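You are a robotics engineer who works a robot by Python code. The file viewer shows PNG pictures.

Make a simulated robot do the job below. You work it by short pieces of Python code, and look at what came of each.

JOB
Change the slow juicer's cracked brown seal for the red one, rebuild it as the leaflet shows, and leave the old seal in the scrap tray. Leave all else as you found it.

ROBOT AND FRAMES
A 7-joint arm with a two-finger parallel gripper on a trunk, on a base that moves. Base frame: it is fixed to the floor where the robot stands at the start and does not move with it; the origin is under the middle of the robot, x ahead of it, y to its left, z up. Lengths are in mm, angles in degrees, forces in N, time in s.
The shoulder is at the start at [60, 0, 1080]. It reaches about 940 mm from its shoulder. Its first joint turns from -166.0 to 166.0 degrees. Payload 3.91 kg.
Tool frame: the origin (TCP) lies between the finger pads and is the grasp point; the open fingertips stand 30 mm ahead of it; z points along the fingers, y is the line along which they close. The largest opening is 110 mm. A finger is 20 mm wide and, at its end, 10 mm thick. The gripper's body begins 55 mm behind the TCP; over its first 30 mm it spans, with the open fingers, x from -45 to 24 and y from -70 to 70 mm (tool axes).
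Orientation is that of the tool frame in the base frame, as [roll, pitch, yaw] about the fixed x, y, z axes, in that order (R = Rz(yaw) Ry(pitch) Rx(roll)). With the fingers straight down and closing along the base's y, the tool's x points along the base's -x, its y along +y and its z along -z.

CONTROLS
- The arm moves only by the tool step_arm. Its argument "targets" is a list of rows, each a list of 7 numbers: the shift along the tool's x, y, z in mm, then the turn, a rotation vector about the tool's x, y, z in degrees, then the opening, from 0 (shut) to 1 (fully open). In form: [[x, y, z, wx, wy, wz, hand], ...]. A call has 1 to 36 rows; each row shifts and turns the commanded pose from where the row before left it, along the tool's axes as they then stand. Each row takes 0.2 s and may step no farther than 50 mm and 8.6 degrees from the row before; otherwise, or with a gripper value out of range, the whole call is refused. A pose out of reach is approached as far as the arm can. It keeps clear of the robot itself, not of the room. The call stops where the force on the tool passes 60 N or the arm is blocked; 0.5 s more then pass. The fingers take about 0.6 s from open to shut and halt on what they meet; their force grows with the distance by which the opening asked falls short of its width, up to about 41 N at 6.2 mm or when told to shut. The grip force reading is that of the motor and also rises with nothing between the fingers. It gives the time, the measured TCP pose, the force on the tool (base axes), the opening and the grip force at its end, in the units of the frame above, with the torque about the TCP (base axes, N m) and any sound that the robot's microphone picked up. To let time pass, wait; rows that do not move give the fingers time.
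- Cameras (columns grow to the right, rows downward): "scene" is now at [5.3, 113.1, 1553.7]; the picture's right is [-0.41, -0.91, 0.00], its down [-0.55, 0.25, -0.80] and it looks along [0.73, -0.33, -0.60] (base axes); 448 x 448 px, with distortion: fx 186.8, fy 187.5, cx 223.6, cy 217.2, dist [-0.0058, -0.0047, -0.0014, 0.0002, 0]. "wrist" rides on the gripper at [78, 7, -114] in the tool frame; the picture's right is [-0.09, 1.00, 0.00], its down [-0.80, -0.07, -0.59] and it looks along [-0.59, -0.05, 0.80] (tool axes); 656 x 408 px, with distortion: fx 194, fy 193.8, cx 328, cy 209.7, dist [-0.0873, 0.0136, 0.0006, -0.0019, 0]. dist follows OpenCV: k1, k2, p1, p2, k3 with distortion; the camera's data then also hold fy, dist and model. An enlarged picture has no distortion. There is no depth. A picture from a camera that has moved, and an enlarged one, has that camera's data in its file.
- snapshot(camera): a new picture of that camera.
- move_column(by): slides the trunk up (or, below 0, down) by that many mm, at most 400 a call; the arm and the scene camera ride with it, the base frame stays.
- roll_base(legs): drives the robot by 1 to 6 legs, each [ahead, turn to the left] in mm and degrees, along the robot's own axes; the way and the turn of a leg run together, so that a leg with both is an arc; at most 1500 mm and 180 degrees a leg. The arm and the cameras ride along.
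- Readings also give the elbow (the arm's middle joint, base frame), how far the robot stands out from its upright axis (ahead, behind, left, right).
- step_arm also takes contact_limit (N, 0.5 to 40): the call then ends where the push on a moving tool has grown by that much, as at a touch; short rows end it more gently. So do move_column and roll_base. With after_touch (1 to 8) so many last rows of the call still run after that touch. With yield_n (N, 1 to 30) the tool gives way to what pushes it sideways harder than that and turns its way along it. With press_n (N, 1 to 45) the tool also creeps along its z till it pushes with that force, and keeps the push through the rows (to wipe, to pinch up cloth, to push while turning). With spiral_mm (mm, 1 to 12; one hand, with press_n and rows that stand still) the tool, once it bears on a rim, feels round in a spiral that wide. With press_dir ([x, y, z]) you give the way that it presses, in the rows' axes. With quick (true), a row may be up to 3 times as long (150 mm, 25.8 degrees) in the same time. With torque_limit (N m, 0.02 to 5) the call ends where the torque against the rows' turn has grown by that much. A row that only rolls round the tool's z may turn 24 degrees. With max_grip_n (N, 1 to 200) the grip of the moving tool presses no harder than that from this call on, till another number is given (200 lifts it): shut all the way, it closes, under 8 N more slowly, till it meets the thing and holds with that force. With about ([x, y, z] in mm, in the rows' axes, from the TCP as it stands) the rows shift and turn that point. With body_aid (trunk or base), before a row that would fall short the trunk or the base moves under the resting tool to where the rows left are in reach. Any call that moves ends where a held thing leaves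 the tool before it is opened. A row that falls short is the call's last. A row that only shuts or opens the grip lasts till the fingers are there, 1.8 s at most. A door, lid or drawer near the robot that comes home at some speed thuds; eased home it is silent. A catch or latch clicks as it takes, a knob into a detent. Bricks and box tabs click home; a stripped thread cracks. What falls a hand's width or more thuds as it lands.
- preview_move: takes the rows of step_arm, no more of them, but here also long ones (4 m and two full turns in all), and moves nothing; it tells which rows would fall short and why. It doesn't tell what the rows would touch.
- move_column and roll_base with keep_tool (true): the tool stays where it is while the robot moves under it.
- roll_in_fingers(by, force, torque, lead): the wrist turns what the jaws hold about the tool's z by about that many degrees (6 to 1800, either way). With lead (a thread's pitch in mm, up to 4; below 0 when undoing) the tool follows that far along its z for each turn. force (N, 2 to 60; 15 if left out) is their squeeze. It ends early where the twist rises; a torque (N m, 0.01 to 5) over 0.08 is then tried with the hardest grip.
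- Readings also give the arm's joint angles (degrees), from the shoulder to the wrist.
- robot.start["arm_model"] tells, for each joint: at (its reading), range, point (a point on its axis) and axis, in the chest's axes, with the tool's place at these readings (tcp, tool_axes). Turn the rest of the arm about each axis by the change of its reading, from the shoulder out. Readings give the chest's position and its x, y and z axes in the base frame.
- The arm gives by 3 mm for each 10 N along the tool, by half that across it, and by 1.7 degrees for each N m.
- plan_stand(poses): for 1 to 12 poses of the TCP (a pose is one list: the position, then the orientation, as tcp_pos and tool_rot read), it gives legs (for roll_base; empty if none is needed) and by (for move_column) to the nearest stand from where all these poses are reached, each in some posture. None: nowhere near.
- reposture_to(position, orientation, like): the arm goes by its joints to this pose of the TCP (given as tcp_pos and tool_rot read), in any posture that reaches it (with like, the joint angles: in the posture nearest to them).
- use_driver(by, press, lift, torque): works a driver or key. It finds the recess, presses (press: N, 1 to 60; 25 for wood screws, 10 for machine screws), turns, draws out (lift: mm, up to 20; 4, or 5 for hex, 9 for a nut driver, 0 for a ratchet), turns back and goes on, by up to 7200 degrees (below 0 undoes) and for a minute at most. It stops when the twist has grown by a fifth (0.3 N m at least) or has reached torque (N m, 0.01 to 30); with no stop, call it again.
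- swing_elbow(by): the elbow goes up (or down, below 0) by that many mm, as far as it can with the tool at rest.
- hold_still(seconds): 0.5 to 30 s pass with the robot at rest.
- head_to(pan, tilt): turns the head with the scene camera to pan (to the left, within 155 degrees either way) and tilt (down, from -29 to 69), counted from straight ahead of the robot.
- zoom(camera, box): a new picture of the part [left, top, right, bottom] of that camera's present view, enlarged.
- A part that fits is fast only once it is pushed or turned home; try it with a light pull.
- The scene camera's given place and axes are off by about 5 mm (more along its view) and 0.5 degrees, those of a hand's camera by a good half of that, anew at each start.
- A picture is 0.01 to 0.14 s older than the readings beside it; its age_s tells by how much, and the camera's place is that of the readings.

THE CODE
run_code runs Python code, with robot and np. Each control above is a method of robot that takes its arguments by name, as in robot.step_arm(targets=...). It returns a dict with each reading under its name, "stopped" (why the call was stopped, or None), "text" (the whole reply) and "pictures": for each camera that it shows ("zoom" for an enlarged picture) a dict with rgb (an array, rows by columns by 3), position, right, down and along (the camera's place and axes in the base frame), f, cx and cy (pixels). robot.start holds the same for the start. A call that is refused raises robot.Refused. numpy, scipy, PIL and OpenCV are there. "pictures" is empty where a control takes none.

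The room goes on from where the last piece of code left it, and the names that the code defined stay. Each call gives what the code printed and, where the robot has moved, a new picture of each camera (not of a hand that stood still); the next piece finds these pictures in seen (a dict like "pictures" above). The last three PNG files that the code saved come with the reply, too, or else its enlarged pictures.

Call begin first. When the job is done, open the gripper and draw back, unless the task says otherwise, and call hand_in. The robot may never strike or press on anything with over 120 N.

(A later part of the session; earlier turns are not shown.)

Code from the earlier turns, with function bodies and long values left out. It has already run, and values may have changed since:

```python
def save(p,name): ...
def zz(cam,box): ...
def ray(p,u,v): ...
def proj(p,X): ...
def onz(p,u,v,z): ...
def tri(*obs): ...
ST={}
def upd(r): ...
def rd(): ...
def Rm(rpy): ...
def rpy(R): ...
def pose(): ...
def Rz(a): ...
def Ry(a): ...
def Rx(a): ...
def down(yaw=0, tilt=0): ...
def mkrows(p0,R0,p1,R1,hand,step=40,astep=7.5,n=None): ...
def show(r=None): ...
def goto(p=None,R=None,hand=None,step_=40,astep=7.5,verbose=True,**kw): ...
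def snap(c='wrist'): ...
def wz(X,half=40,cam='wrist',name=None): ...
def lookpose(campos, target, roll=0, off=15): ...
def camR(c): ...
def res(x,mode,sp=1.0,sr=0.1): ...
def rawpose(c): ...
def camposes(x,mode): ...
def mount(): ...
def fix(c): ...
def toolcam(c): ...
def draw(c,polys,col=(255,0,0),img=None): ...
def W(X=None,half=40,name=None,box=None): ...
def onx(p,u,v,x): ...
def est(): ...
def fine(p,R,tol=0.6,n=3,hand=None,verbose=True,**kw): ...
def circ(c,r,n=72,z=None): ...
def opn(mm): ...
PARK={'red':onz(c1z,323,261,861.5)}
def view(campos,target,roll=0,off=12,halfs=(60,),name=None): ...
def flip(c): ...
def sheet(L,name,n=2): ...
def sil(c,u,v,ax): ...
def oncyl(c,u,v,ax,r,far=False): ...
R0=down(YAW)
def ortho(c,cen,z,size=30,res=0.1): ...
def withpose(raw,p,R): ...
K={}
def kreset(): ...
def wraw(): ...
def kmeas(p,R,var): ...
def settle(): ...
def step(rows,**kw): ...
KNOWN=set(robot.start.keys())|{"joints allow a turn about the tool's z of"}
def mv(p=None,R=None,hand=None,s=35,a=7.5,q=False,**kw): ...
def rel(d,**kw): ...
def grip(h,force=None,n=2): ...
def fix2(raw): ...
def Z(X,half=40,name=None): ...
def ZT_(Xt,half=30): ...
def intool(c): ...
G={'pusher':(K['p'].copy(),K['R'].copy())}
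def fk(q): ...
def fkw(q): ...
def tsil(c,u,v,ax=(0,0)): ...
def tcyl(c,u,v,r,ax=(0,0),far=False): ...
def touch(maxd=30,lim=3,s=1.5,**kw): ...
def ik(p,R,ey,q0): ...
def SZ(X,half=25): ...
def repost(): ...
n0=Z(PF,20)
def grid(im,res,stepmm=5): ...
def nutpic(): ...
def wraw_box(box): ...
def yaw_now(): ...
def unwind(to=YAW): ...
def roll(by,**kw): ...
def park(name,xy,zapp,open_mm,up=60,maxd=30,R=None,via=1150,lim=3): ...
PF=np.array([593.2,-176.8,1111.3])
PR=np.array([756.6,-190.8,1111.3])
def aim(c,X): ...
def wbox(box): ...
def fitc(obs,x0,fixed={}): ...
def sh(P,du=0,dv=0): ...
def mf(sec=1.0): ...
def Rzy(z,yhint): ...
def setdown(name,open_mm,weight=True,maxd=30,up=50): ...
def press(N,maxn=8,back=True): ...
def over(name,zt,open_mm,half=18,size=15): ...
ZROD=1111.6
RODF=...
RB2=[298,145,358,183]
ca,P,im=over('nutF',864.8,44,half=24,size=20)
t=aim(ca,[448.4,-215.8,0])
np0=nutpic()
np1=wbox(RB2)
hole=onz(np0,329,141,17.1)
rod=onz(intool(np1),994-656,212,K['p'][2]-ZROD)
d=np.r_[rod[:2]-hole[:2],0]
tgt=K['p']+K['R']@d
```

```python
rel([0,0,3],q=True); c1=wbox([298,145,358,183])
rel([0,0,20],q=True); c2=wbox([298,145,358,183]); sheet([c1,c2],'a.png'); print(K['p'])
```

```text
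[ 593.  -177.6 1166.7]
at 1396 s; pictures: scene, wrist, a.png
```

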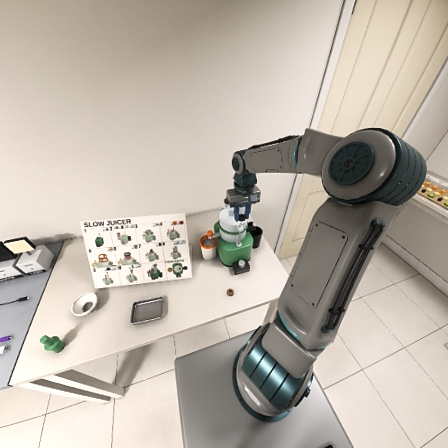

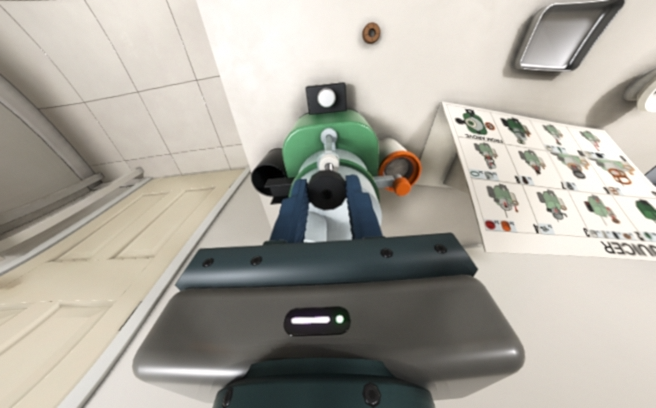

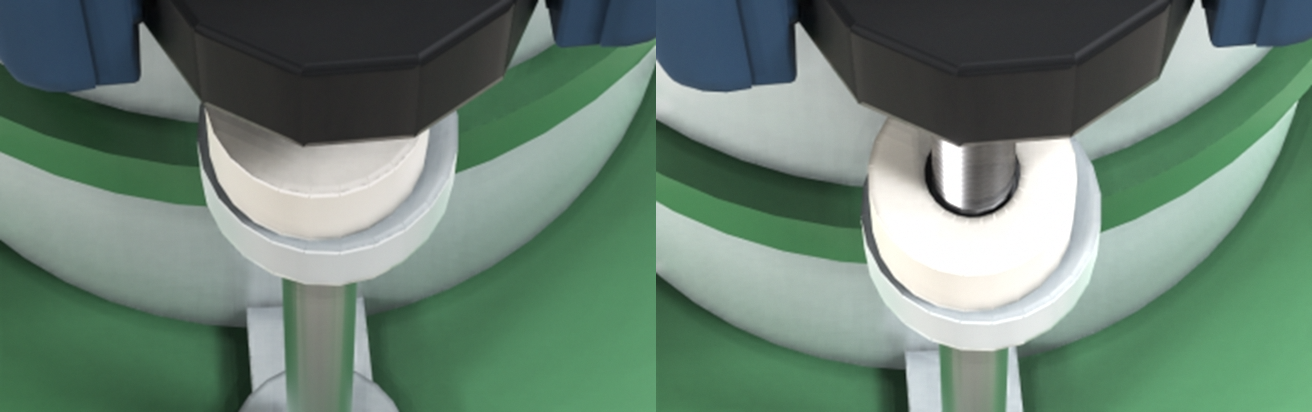

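```python
zs=1095.7
a=fitc([(intool(np1),sh([(897,272),(1086,272),(991,364),(925,339),(1060,338)],656))],[0,0,96,10],{2:1192.2-zs})
b=fitc([(intool(c2),sh([(868,180),(1077,176),(973,276),(900,248),(1050,245)],656))],[0,0,71,10],{2:K['p'][2]-zs})
print('rod in tool at np1',rod,' now',b[:2]-a[:2]+rod[:2])
print(onz(intool(c2),974.5-656,172,K['p'][2]-zs))
```

```text
circle [0.58, -0.19, 96.5, 9.94] res 0.09
circle [0.9, 1.72, 70.97, 9.92] res 0.06
rod in tool at np1 [ 0.8 -0.4 80.6]  now [1.1 1.6]
[ 0.6  1.5 71. ]
at 1396 s; pictures: none, as the robot has not moved
```

```python
tgt=K['p']+K['R']@np.array([-0.4,1.5,0]); mv([tgt[0],tgt[1],1148],R0,s=5,contact_limit=3)
c3=wbox([298,145,358,183]); ct=intool(c3); zz_=K['p'][2]-zs
save(draw(ct,[circ([1.5-0.2,-0.1+0.2,zz_],10)]),'a.png')
```

```text
K [ 593.5 -176.1 1147.8] read [ 593.4 -175.6 1147.2] [-179.9, 0.2, 175.0] F [0.1, 0.1, -1.0] gap 30.2 17.0
at 1398 s; pictures: scene, wrist, a.png
```

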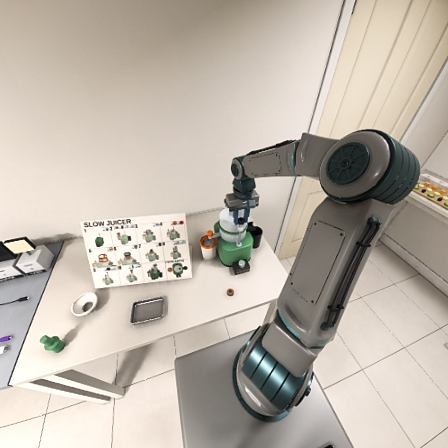

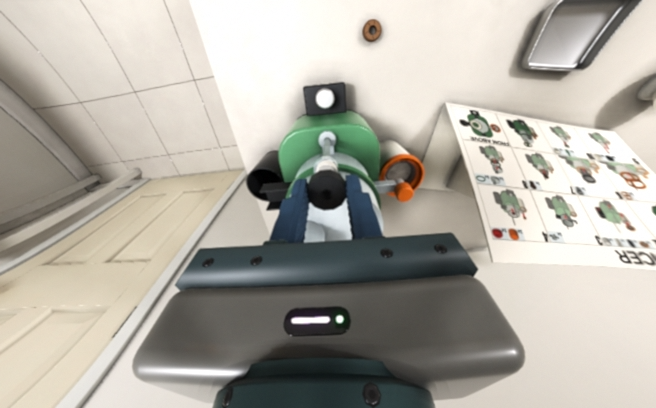

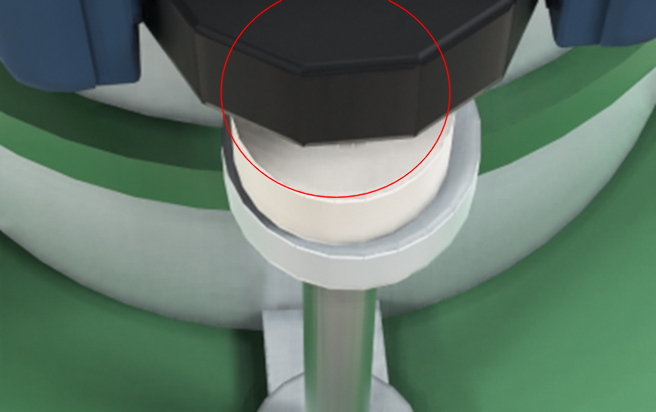

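```python
r=mv(K['p']*[1,1,0]+[-0.2,-0.1,1128],R0,s=1.0,contact_limit=3); print(mf())
sheet([nutpic(),SZ(PF,8)],'a.png',2)
```

```text
>> stopped in row 11 the force on the tool changed by as much as was asked; the commanded pose now lies on the row's line, as far along as the tool got
K [ 593.5 -176.3 1138.9] read [ 593.6 -177.1 1138.9] [-179.9, 0.2, 174.9] F [0.6, -0.4, -1.1] gap 30.2 16.5 STOP stopped in row 11: the force on the tool changed by as much as was ask
[ 0.   0.2 -0.1]
at 1402 s; pictures: scene, wrist, a.png
```

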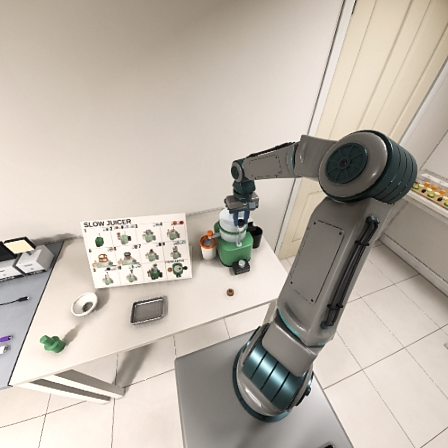

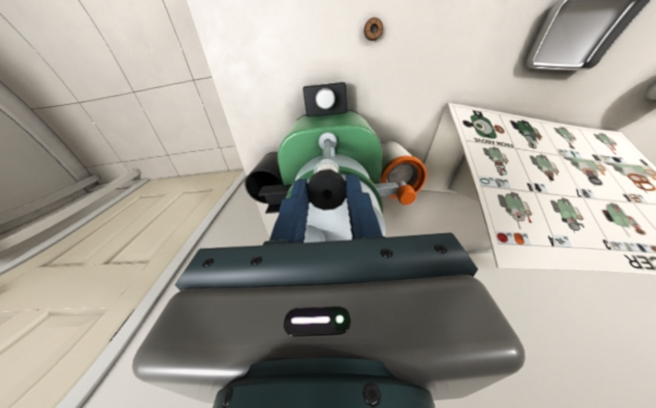

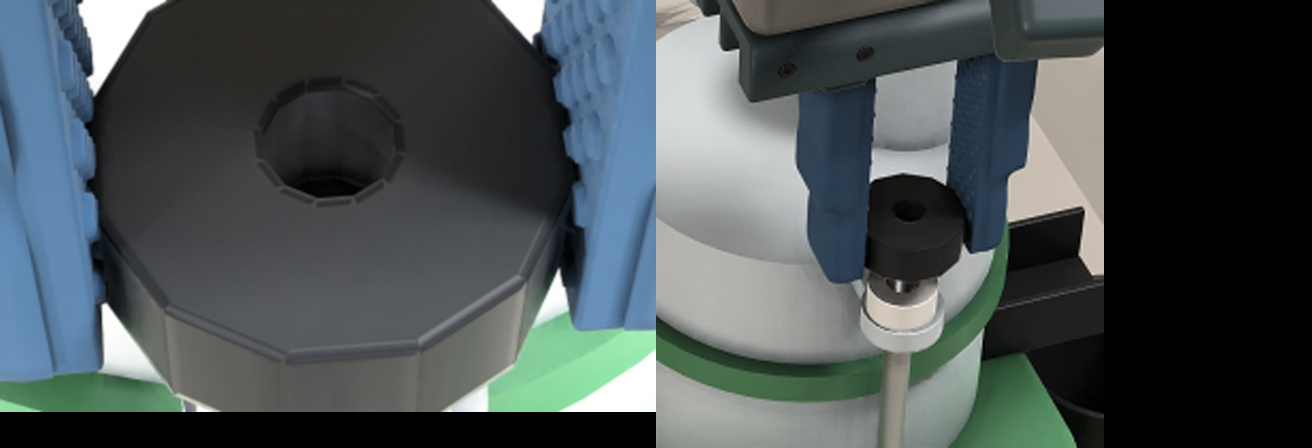

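```python
for i in range(14):
    step([[0,0,0.7,0,0,0,0]]); f=mf(0.5); print(K['p'][2].round(1),ST['tcp_pos'],f)
    if f[2]>3.5: break
sheet([nutpic(),SZ(PF,8)],'a.png',2)
```

```text
1138.2 [593.8, -176.6, 1139.0] [ 2.  -0.8  0.4]
1137.5 [593.7, -176.6, 1137.3] [ 3.1 -0.9  0.9]
1136.8 [593.7, -176.6, 1137.3] [ 2.1 -0.8  0.4]
1136.1 [594.8, -177.2, 1136.4] [ 2.6 -1.2  0.9]
1135.4 [593.0, -177.2, 1136.7] [ 2.4 -1.   0.9]
1134.7 [593.0, -177.2, 1136.6] [ 2.5 -0.6  0.3]
1134.0 [594.1, -176.1, 1135.1] [0.2 0.1 0.2]
1133.3 [594.6, -175.8, 1134.8] [ 2.4 -1.6  0.2]
1132.6 [594.6, -175.8, 1134.8] [ 2.3 -0.6 -0.3]
1131.9 [594.4, -176.6, 1131.6] [ 2.6 -1.6 -0.1]
1131.2 [594.4, -176.6, 1131.6] [ 1.9 -1.   0.3]
1130.5 [594.4, -176.6, 1131.6] [ 2.5 -1.7  3.1]
1129.8 [594.4, -176.6, 1131.6] [ 2.3 -2.   5.5]
at 1414 s; pictures: scene, wrist, a.png
```

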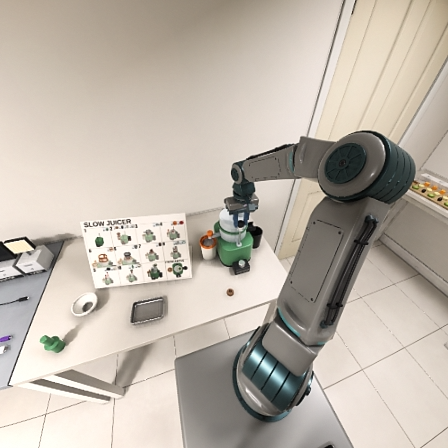

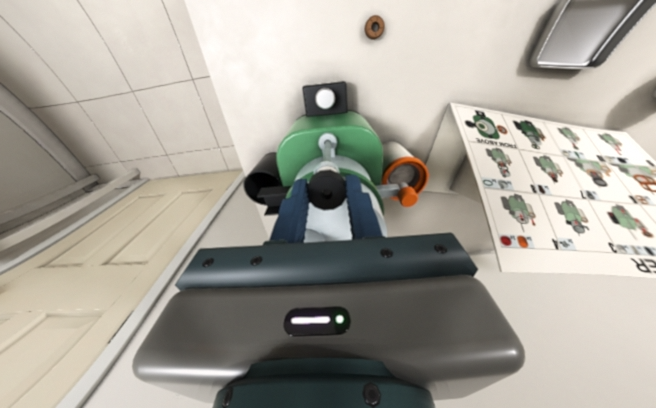

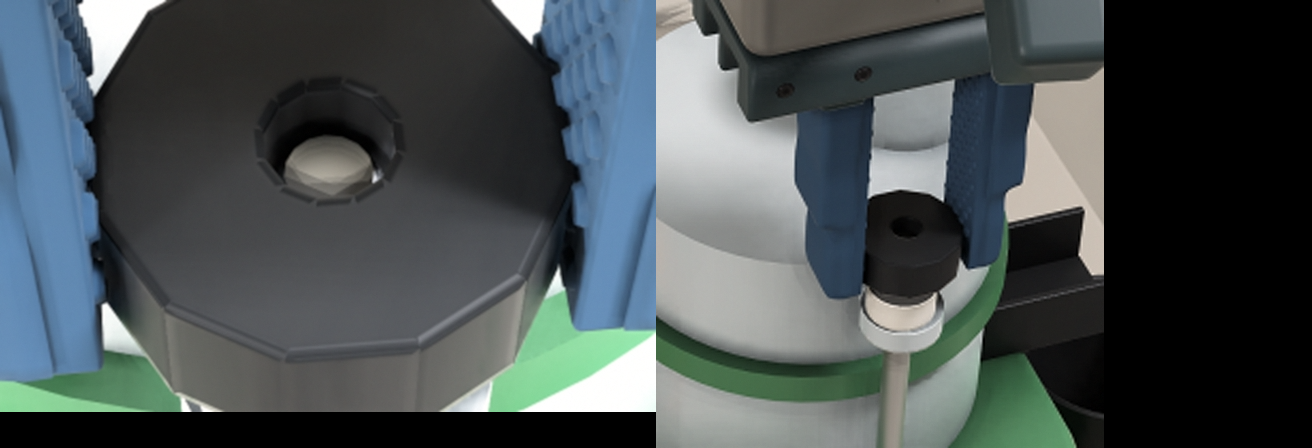

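```python
rel([0.5,-0.35,0.7],q=True)
pa=np.array([1.4,-0.1,0]); sft=pa-Rz(7.5)@pa
for i in range(5):
    r=step([[sft[0],sft[1],0.026,0,0,7.5,0]]*4); f=mf(0.5); print(ST['tool_rot'],f,ST['wrist_torque'],ST['tcp_pos'],r['stopped'])
    if abs(ST['wrist_torque'][2])>0.25: break
w0=nutpic()
step([[0,0,-1.1,0,0,0,0]]*2); print('pull',mf()); step([[0,0,1.4,0,0,0,0]]); print(mf())
sheet([w0,nutpic()],'a.png'); AXF=K['p']+K['R']@pa; print(AXF)
```

```text
[-179.9, 0.0, 144.9] [ 0.1 -0.3  3.2] [0.01, -0.03, 0.05] [593.6, -176.6, 1132.6] None
[-180.0, 0.0, 115.0] [ 0.5 -0.7  3.7] [0.01, 0.01, 0.03] [593.2, -177.1, 1132.5] None
[180.0, 0.0, 85.1] [3.  0.5 3.3] [0.03, 0.04, 0.03] [593.4, -178.4, 1132.6] None
[179.9, 0.0, 55.0] [3.7 0.2 3.6] [-0.01, 0.02, 0.0] [592.9, -177.2, 1131.7] None
[179.7, 0.0, 24.9] [ 3.  -0.7  2.9] [-0.01, 0.02, 0.01] [591.9, -175.8, 1131.4] None
pull [ 3.2 -1.  -1.4]
[ 2.9 -0.9  0.8]
[ 592.6 -176.6 1131.5]
at 1426 s; pictures: scene, wrist, a.png
```

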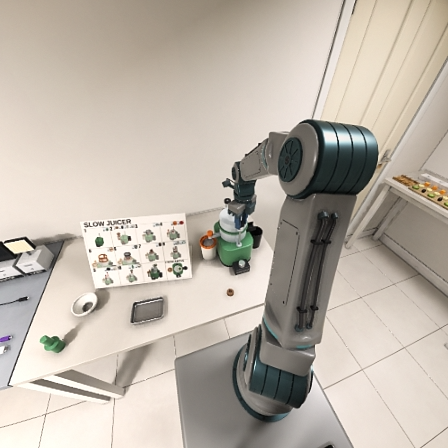

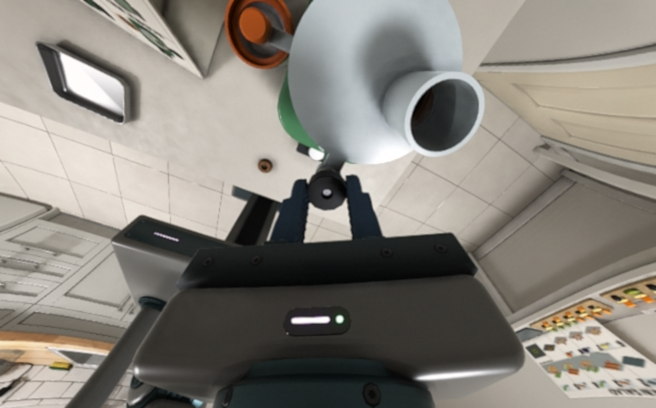

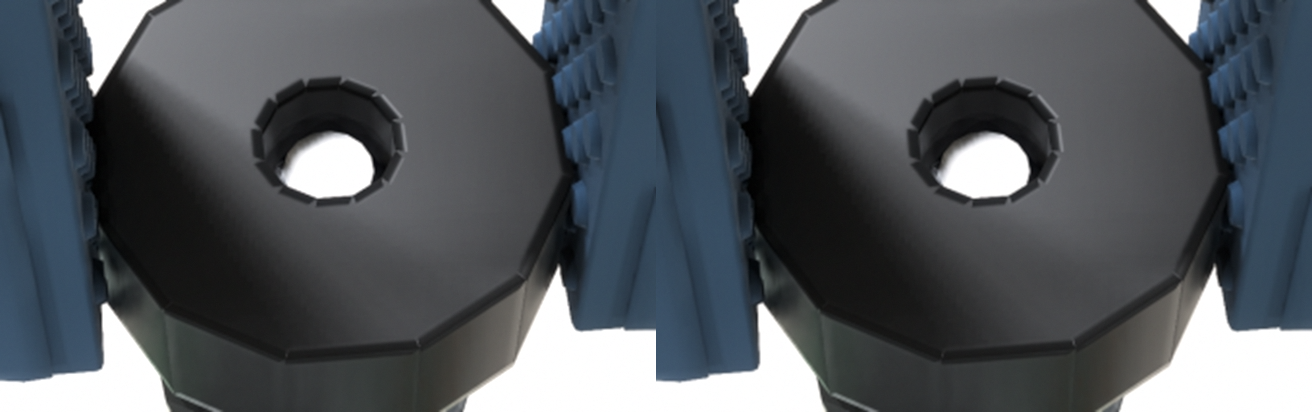

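```python
grip(opn(40)); mv([593.1,-176.7,1131.8],None)
r=roll(1080,force=15,lead=1.25)
sheet([nutpic(),SZ(PF,8)],'a.png')
```

```text
gap 40.5 gf 0.0 F [0.1, 0.0, 1.6] T [-0.03, -0.01, 0.02] 
K [ 592.8 -176.9 1131.7] read [ 591.7 -177.3 1131.5] [179.7, -0.1, 24.9] F [0.6, 0.6, -0.7] gap 40.5 0.0 
{'fingers rolled': 1080.0, 'strokes': 7} None [593.1, -177.3, 1126.8] [-179.6, -0.4, 25.1] gap 47.6 0.0 [-0.2, 0.5, 0.0] [-0.01, -0.01, -0.04] 128.5
at 1497 s; pictures: scene, wrist, a.png
```

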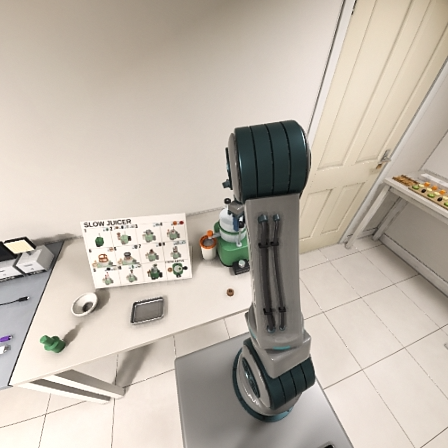

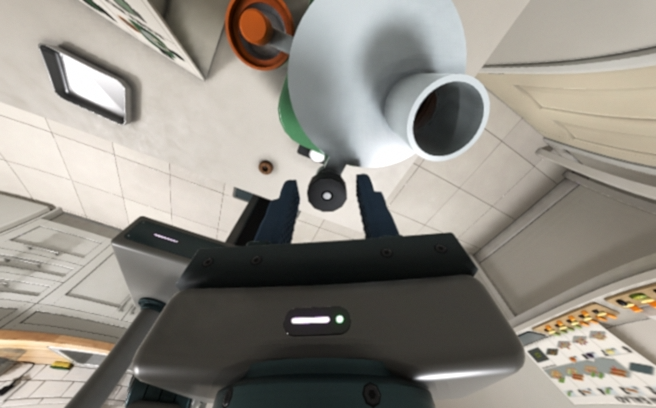

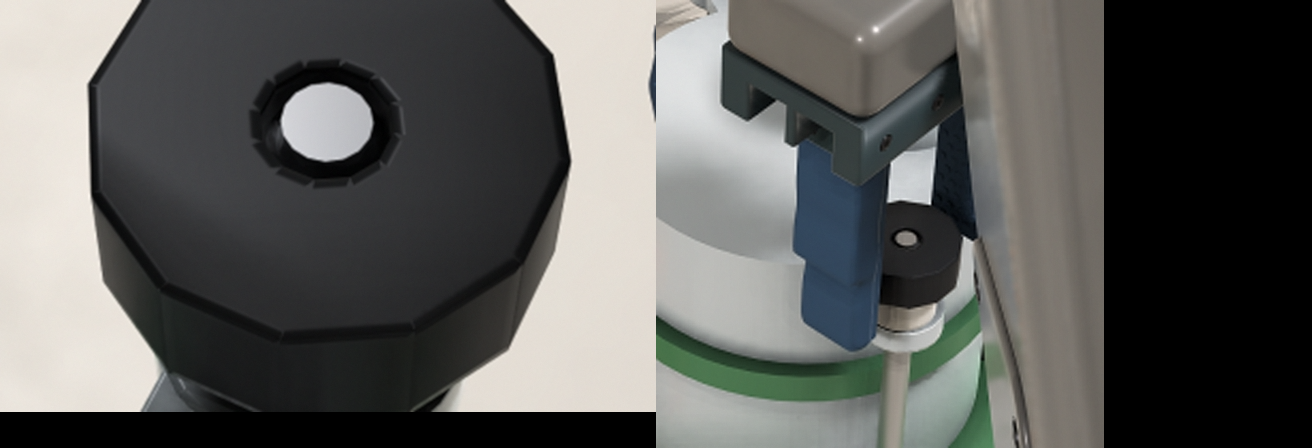

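```python
y0=yaw_now(); print(y0)
for k in(1,2,3): mv([593.1,-176.9,1127.5],down(y0+90*k),a=8.3,q=True,hand=opn(44))
print(ST['joint angles'][6],yaw_now())
grip(0,40); w0=nutpic()
def tighten(maxdeg,tq=0.25,stepd=7.5):
    tot=0
    while tot<maxdeg:
        r=step([[0,0,1.25*stepd/360,0,0,stepd,0]]); r2=upd(robot.hold_still(seconds=0.5)); tot+=stepd
        T=ST['wrist_torque'][2]; ex={k:v for k,v in {**r,**r2}.items() if k not in KNOWN}
        print(tot,T,r2['mean force'],ST['tool_rot'][2],ex or '')
        if T>tq or ex or r['stopped']: break
    return tot
tot=tighten(255,0.15)
sheet([w0,nutpic(),SZ([675,-184,1060],25)],'a.png',3)
```

```text
-154.9309639932846
-123.8 115.01903363706805
gap 29.9 gf 41.0 F [-0.6, -0.7, 0.1] T [-0.03, -0.02, 0.02] 
7.5 -0.03 [-0.61, -0.03, -0.05] -72.6 
15.0 -0.01 [-1.28, -0.25, -0.06] -80.1 
22.5 -0.02 [-1.21, -0.56, 0.08] -87.7 
30.0 -0.01 [-1.82, 0.89, -3.3] -95.1 
37.5 0.02 [-1.94, 0.01, -3.1] -102.5 
45.0 0.0 [-1.94, 0.03, -3.38] -110.3 
52.5 0.02 [-3.97, 1.83, -2.62] -117.8 
60.0 0.05 [-3.9, 1.93, -2.88] -125.1 
67.5 0.04 [-3.71, 1.41, -3.04] -132.7 
75.0 0.04 [-3.51, 1.41, -3.04] -140.0 
82.5 0.06 [-3.77, 1.78, 0.07] -147.5 
90.0 0.03 [-6.01, 3.11, -2.33] -155.0 
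97.5 0.03 [-6.18, 2.98, 0.08] -162.6 
105.0 0.01 [-6.15, 2.3, -0.03] -170.2 
112.5 -0.01 [-5.78, 2.65, -0.07] -177.7 
120.0 0.0 [-5.12, 3.83, 0.14] 175.0 
127.5 0.01 [-5.26, 4.2, -0.08] 167.4 
135.0 -0.04 [-4.93, 3.86, 0.18] 159.9 
142.5 0.05 [-4.39, 4.4, 0.18] 152.5 
150.0 0.04 [-4.12, 4.07, -0.13] 145.0 
157.5 0.04 [-3.53, 4.1, -0.24] 137.5 
165.0 0.07 [-3.75, 4.98, 0.08] 130.1 
172.5 0.05 [-2.98, 6.1, -0.21] 122.6 
180.0 0.05 [-3.12, 6.22, -0.29] 115.0 
187.5 0.07 [-3.59, 4.98, 0.19] 107.5 
195.0 0.07 [-3.41, 4.64, -0.32] 100.1 
202.5 0.05 [-1.63, 4.38, -0.21] 92.4 
210.0 0.06 [-2.21, 5.21, -0.47] 85.1 
217.5 0.08 [-1.59, 5.1, -1.2] 77.4 
225.0 0.07 [-0.99, 4.0, -0.35] 70.1 
232.5 0.06 [-1.63, 5.3, -1.3] 62.4 
240.0 0.07 [-1.83, 4.4, -0.79] 55.1 
247.5 0.08 [0.41, 3.85, -1.17] 47.7 
255.0 0.07 [0.32, 3.64, -1.06] 40.1
at 1543 s; pictures: scene, wrist, a.png
```

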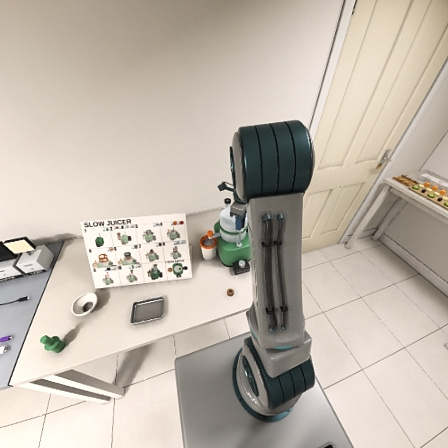

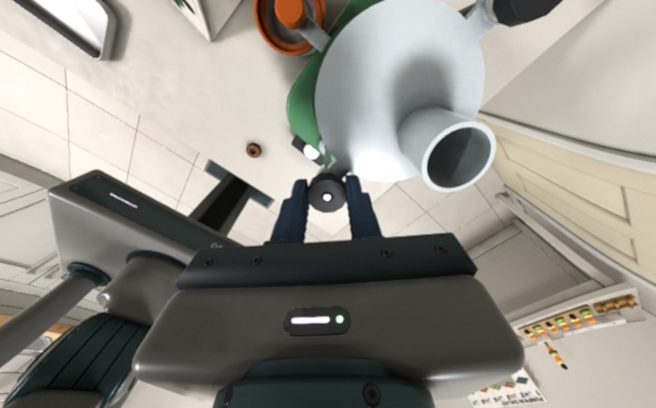

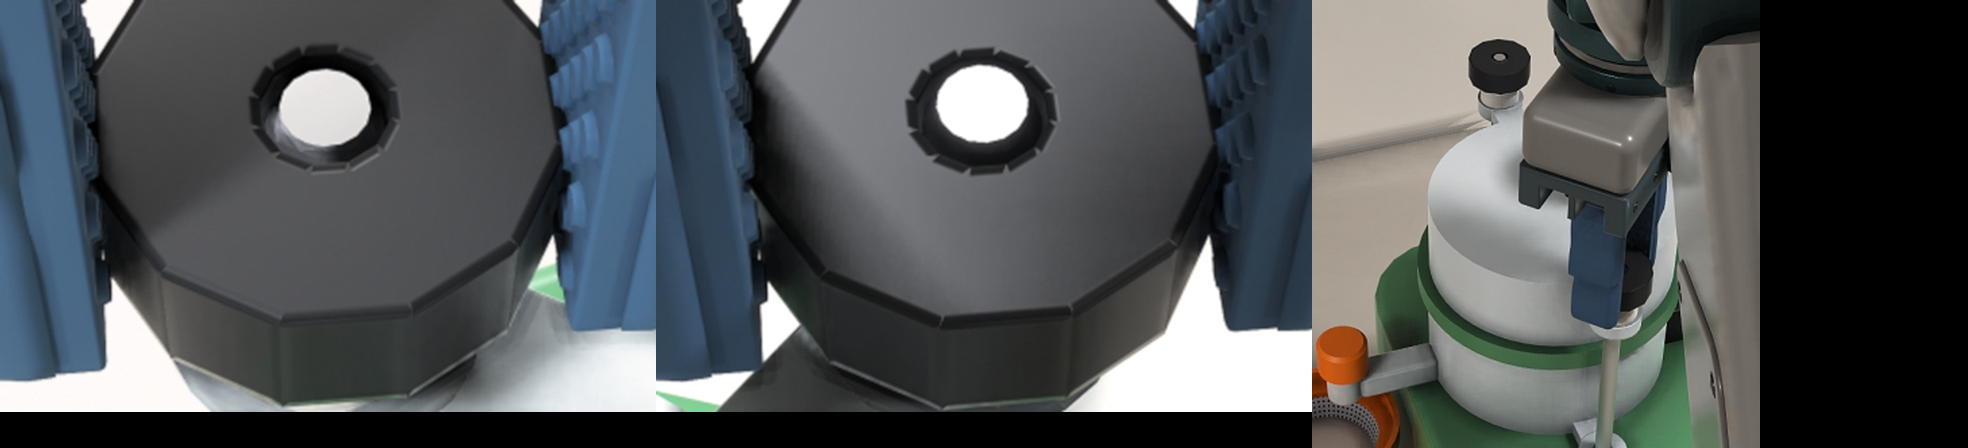

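```python
grip(opn(44)); NF=K['p'].copy(); YF=yaw_now(); print(YF)
rel([0,0,75],s=15,q=True); unwind()
mv([756.2,-190.4,1215],R0,q=True); mv([756.2,-190.4,1160],R0)
c=Z(PR,20); save(grid(ortho(c,[756.2,-190.4],1110.8,20,0.1),.1),'a.png'); ca=c; print(ST['joint angles'])
```

```text
gap 43.7 gf 0.1 F [-0.1, -0.3, 0.4] T [-0.05, -0.01, 0.0] 
-139.93556503134414
K [ 756.3 -190.7 1159.9] read [ 756.6 -191.5 1159.7] [-179.8, 0.1, 175.0] F [1.8, 0.2, 0.2] gap 43.7 0.0 
[8.7, 39.4, -1.7, 67.7, 1.0, 72.8, -10.0]
at 1556 s; pictures: scene, wrist, a.png
```

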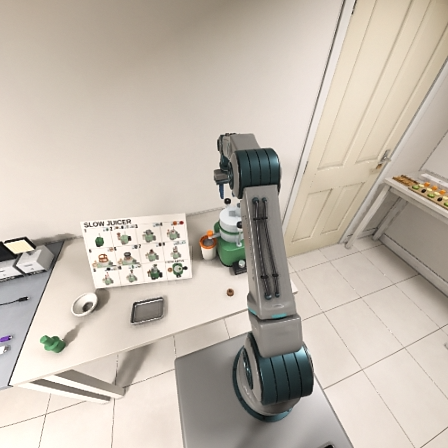

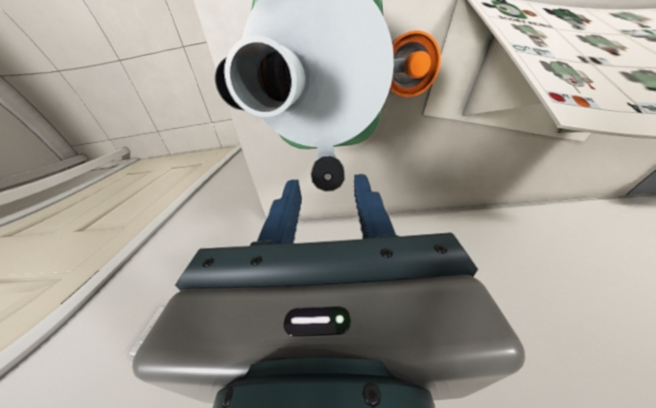

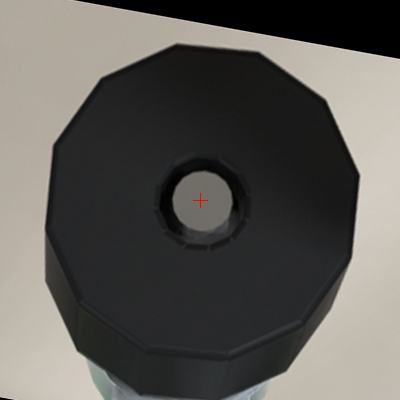

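```python
t=aim(ca,[756.2,-190.6,0]); print(t)
mv([t[0],t[1],1160],down(54),a=8.3,q=True); mv([t[0],t[1],1160],down(114),a=8.3,q=True); mv([t[0],t[1],1127.5],down(114),s=10,contact_limit=5)
print(ST['joint angles'][6]); grip(0,40); w0=nutpic()
def tighten(maxdeg,tq=0.25,stepd=7.5):
    tot=0; f=np.zeros(3); out=[]
    while tot<maxdeg:
        c=K['R'].T@(np.clip(f,-6,6)*np.array([0.06,0.06,0.08]))
        r=step([[c[0],c[1],c[2]+1.25*stepd/360,0,0,stepd,0]]); r2=upd(robot.hold_still(seconds=0.5)); tot+=stepd; f=np.array(r2['mean force'])
        T=(r['wrist_torque'][2]+ST['wrist_torque'][2])/2; ex={k:v for k,v in {**r,**r2}.items() if k not in KNOWN}
        print(tot,round(T,3),f,ST['tool_rot'][2],ex or '')
        if T>tq or ex or r['stopped']: break
    return tot
tot=tighten(262,0.15)
sheet([w0,nutpic()],'a.png',2)
```

```text
[ 756.1 -190.3    0.1]
K [ 756.3 -190.2 1127.9] read [ 757.2 -190.  1129.4] [-179.9, -0.1, -66.1] F [0.6, -0.4, -0.1] gap 43.7 0.0 
-118.4
gap 29.9 gf 40.8 F [1.5, -0.3, 0.0] T [0.02, -0.03, 0.02] 
7.5 0.025 [-0.1  0.4  0.1] -73.5 
15.0 0.05 [-0.8 -0.5 -0.2] -80.9 
22.5 0.04 [-0.3  0.2  0.1] -88.6 
30.0 0.02 [-0.5 -0.5  0.3] -96.0 
37.5 0.015 [-0.6 -0.   0. ] -103.5 
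45.0 0.04 [-0.8  0.3 -0.1] -111.1 
52.5 0.045 [-0.3 -0.  -0.2] -118.5 
60.0 0.035 [-0.4  0.1  0.1] -125.9 
67.5 0.055 [-0.7 -0.2 -0.1] -133.5 
75.0 0.025 [-0.4 -0.4 -0.3] -140.8 
82.5 0.04 [-0.6 -0.2 -0. ] -148.6 
90.0 0.015 [-0.4 -0.3 -0. ] -156.0 
97.5 0.035 [-0.5  0.2 -0.1] -163.4 
105.0 0.07 [-2.9  1.2  0. ] -170.7 
112.5 0.09 [-2.8  1.   0.3] -178.3 
120.0 0.065 [-0.3  0.3 -0.2] 174.2 
127.5 0.05 [-0.6  0.3 -0.2] 166.6 
135.0 0.115 [-2.7  0.5  0.8] 159.0 
142.5 0.09 [-0.5 -0.5  0.2] 151.5 
150.0 0.085 [0.7 1.6 0.2] 144.3 
157.5 0.09 [0.2 1.3 0.4] 136.6 
165.0 0.1 [0.9 2.  0.3] 129.1 
172.5 0.14 [1.1 1.9 0.1] 121.5 
180.0 0.105 [0.8 1.9 0.4] 114.3 
187.5 0.12 [0.3 1.1 0.2] 106.7 
195.0 0.14 [0.9 2.1 0.6] 99.2 
202.5 0.14 [2.9 0.2 0.3] 91.7 
210.0 0.125 [ 0.1  0.3 -0. ] 84.3 
217.5 0.155 [ 2.5 -1.2  0.7] 76.8
at 1594 s; pictures: scene, wrist, a.png
```

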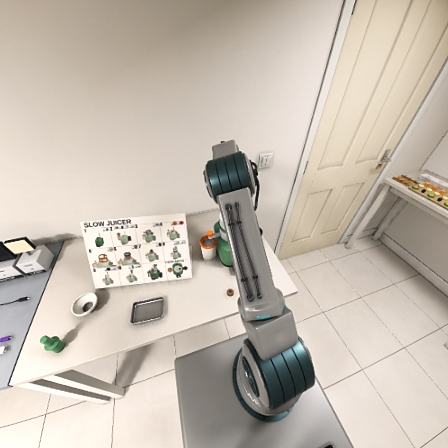

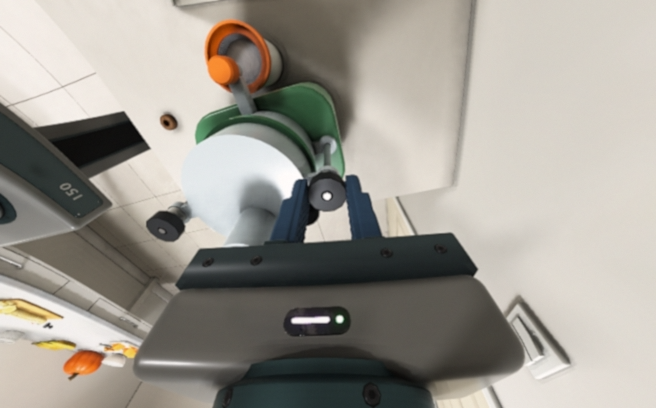

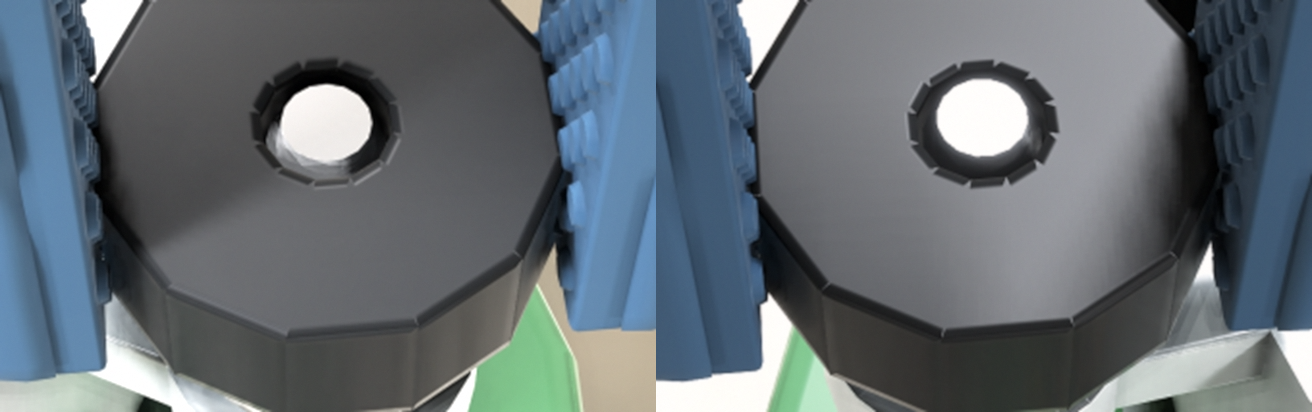

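```python
print(ST['joint angles'][6])
tot=tighten(60,0.25,stepd=5)
sheet([nutpic()],'a.png',1); print(ST['joint angles'][6])
```

```text
78.4
5 0.165 [ 3.  -1.5  0.5] 71.6 
10 0.16 [ 0.4 -0.3  0.6] 66.5 
15 0.175 [-0.3 -0.   0.5] 61.8 
20 0.165 [1.3 1.3 0.8] 56.9 
25 0.215 [ 2.7 -0.2  0.1] 51.6 
30 0.09 [ 1.7 -0.6 -2.3] 46.7 
35 0.235 [ 1.7 -1.8  0. ] 41.6 
40 0.18 [ 1.7 -1.7  0. ] 36.8 
45 0.24 [ 2.1 -1.6 -0. ] 31.7 
50 0.225 [ 2.2 -1.6  0.1] 26.8 
55 0.235 [ 2.2 -1.7  0.1] 21.9 
60 0.215 [-1.  -0.2  0.2] 16.5 
133.1
at 1607 s; pictures: scene, wrist, a.png
```

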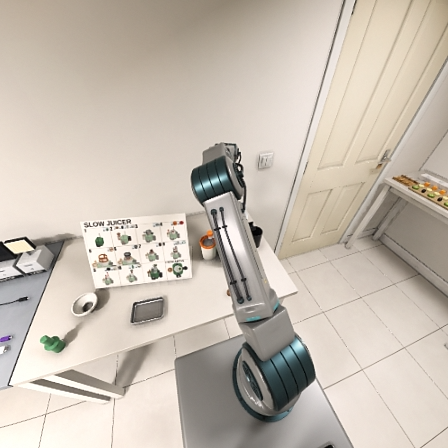

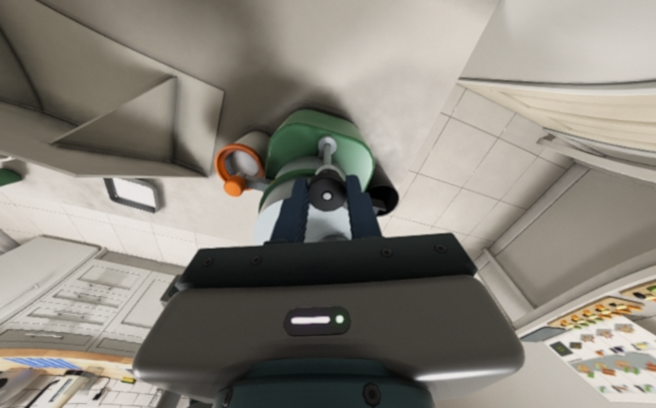

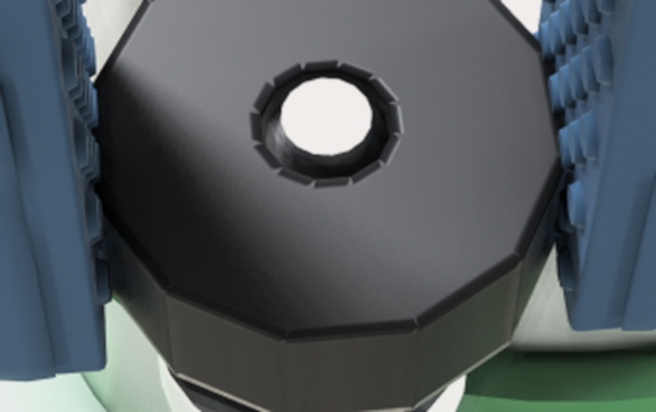

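```python
grip(opn(44)); rel([0,0,75],s=15,q=True); unwind()
mv([593.0,-176.8,1215],R0,q=True); mv([593.0,-176.8,1160],R0)
c=Z(PF,20); cen=[593.0,-176.8]; ca=c; print(ST['joint angles'])
sheet([grid(ortho(n0,PF,1111.3,20,0.1),.1),grid(ortho(c,cen,1111.3,20,0.1),.1)],'a.png')
```

```text
gap 43.9 gf 0.0 F [-0.3, -0.4, -0.9] T [0.0, 0.0, -0.01] 
K [ 593.2 -176.9 1159.9] read [ 593.5 -177.1 1159.8] [-179.9, -0.1, 174.8] F [-0.1, -0.5, -0.2] gap 43.9 0.1 
[8.4, 15.6, -5.6, 106.4, 1.6, 58.1, -14.1]
at 1620 s; pictures: scene, wrist, a.png
```

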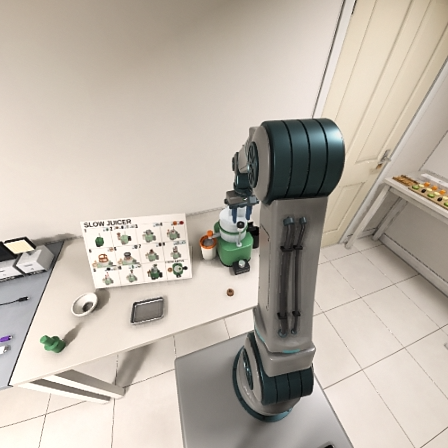

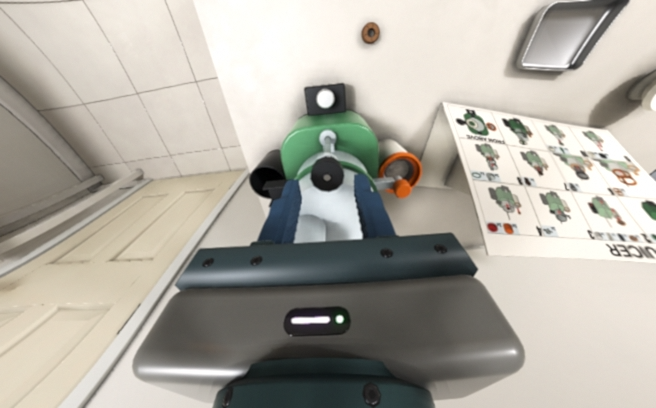

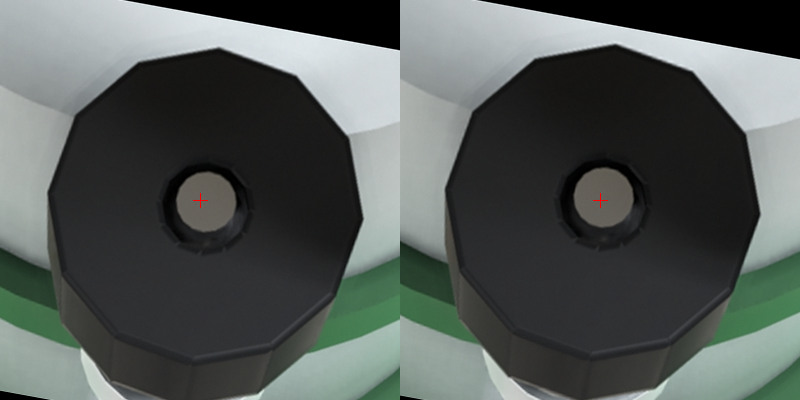

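```python
t=aim(ca,[593.2,-177.1,0]); print(t)
mv([t[0],t[1],1160],down(40),a=8.3,q=True); mv([t[0],t[1],1127.5],down(40),s=10,contact_limit=5)
grip(0,40); w0=nutpic()
tot=tighten(90,0.225,stepd=5)
sheet([w0,nutpic()],'a.png',2)
```

```text
[ 593.1 -177.     0.1]
K [ 593.1 -176.9 1127.5] read [ 593.2 -176.3 1127.6] [-179.9, -0.2, -140.2] F [0.3, -0.2, 0.0] gap 43.9 0.0 
gap 30.1 gf 40.9 F [3.0, -1.2, 0.1] T [-0.03, -0.02, -0.01] 
5 0.185 [ 0.2 -0.2  0.1] -145.0 
10 0.225 [-0.2 -0.3  0.3] -149.9 
15 0.21 [ 0.  -0.3  0.2] -154.7 
20 0.27 [ 2.3 -1.4  0.7] -159.7
at 1630 s; pictures: scene, wrist, a.png
```

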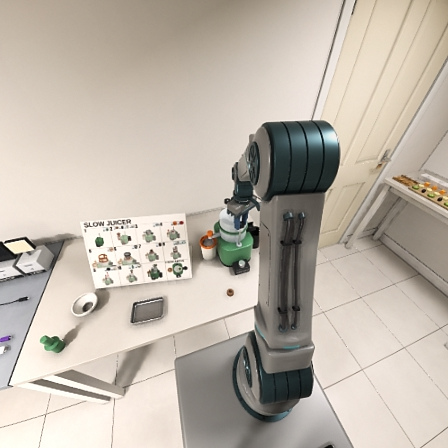

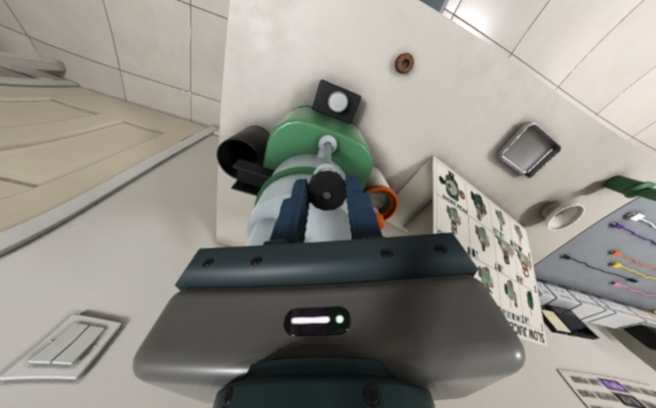

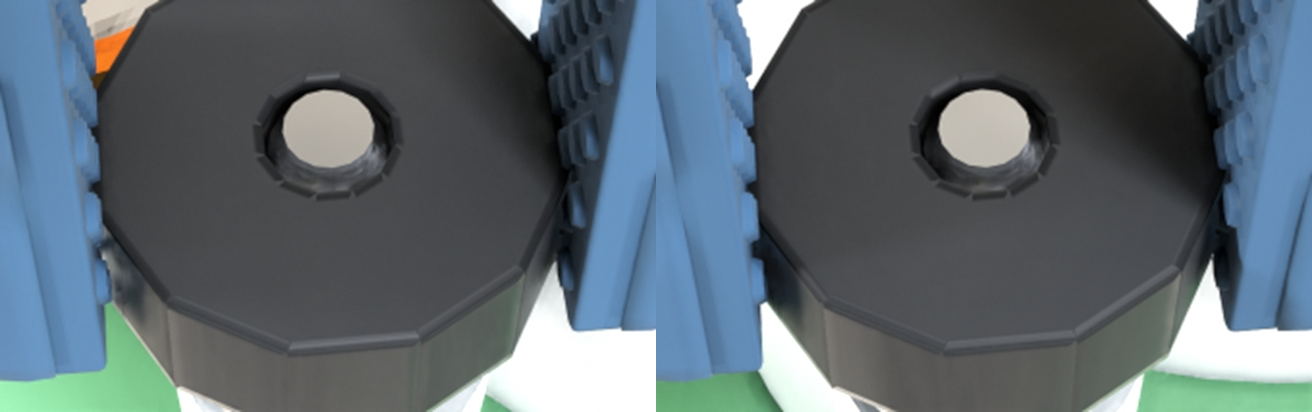

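```python
grip(opn(44)); rel([0,0,80],s=15,q=True); unwind(); repost()
P=PARK['funnel'][0]
mv([660,-150,1270],R0,s=45,q=True,hand=1); mv([620,100,1250],R0,s=45,q=True); mv([580,400,1150],R0,s=45,q=True); print(ST['joint angles'],ST['elbow'])
mv([P[0],P[1],1030],R0,s=35,q=True); mv([P[0],P[1],953],R0,s=20,contact_limit=5); print(ST['joint angles'],ST['elbow'])
ca=Z([P[0],P[1],888],48); save(grid(ortho(ca,P,894,50,0.15),.1),'a.png'); print(P)
```

```text
gap 44.3 gf 0.0 F [0.4, 0.4, -0.9] T [-0.02, 0.0, -0.02] 
[58.0, 25.6, 65.0, 76.4, -23.1, 92.2, 3.9] [268.9, -178.1, 1497.4] None
[-23.1, 47.6, 52.1, 71.8, -36.9, 77.3, 73.9] [430.6, 84.7, 1404.1]
K [622.1 475.1 952.8] read [622.  475.5 952.4] [179.8, 0.1, 175.1] F [-0.5, -0.2, 1.2] gap 109.9 0.1 
[-35.9, 71.7, 43.2, 52.0, -44.0, 69.1, 71.2] [464.3, 176.6, 1253.7]
[622.2 474.8 903.9]
at 1652 s; pictures: scene, wrist, a.png
```

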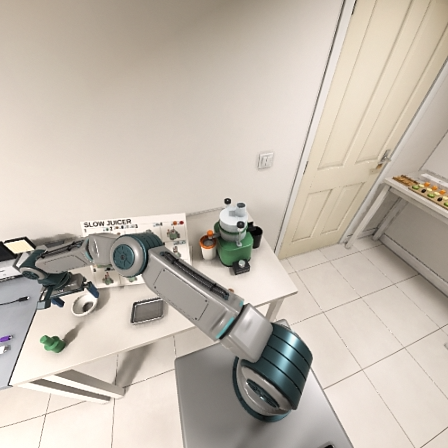

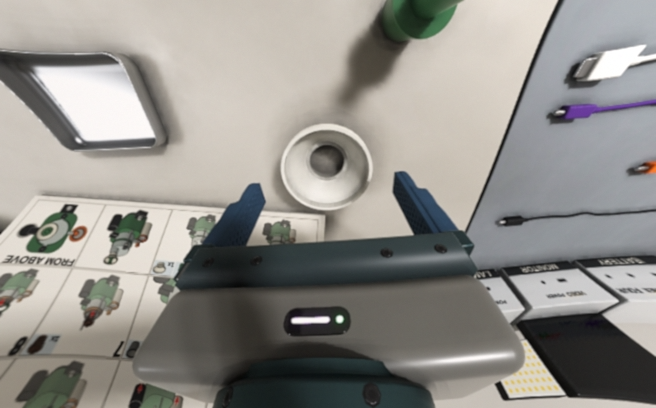

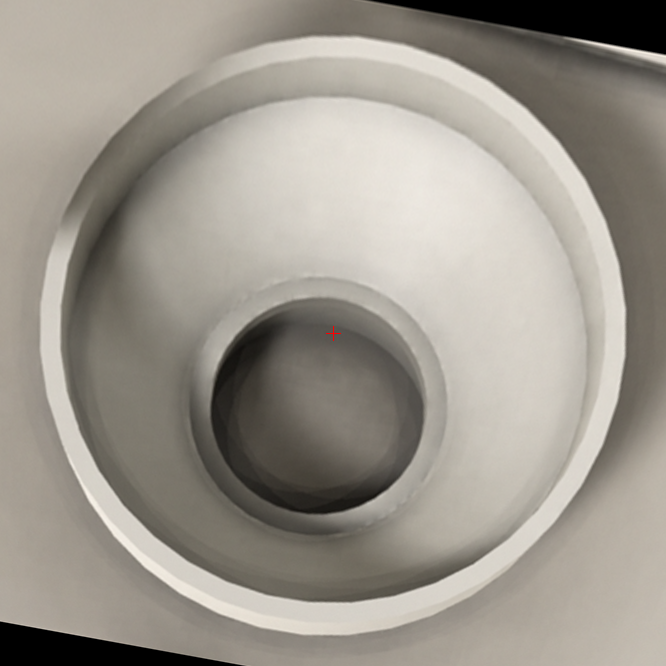

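```python
t=aim(ca,[622.9,474.8,0]); mv([t[0],t[1],904],R0,s=8,contact_limit=4); grip(0,18)
rel([0,0,60],s=12,q=True); FB=[288,150,368,200]; fg0=wbox(FB)
mv([580,420,1150],R0,s=35,q=True); mv([620,100,1260],R0,s=40,q=True); mv([672,-215.9,1260],R0,s=40,q=True); mv([672,-215.9,1225],R0,q=True); mv([672,-215.9,1196],R0,s=6,contact_limit=4)
fg1=wbox([288,155,368,205]); sheet([fg0,fg1,SZ([672,-215,1140],12)],'a.png',3); print(ST['joint angles'],G['funnel'][0])
```

```text
K [622.9 474.7 904. ] read [622.8 474.8 903.9] [179.8, 0.1, 175.1] F [-0.1, -0.3, 0.4] gap 109.9 0.1 
gap 87.3 gf 15.3 F [0.2, 0.6, -0.2] T [0.01, 0.02, 0.0] 
K [ 672.1 -216.1 1196. ] read [ 672.3 -216.4 1196. ] [-180.0, -0.1, 174.9] F [-0.1, -0.4, -0.4] gap 87.3 15.6 
[51.7, 37.8, 59.2, 84.1, -32.7, 76.7, 10.1] [ 671.8 -215.7 1175.8]
at 1670 s; pictures: scene, wrist, a.png
```

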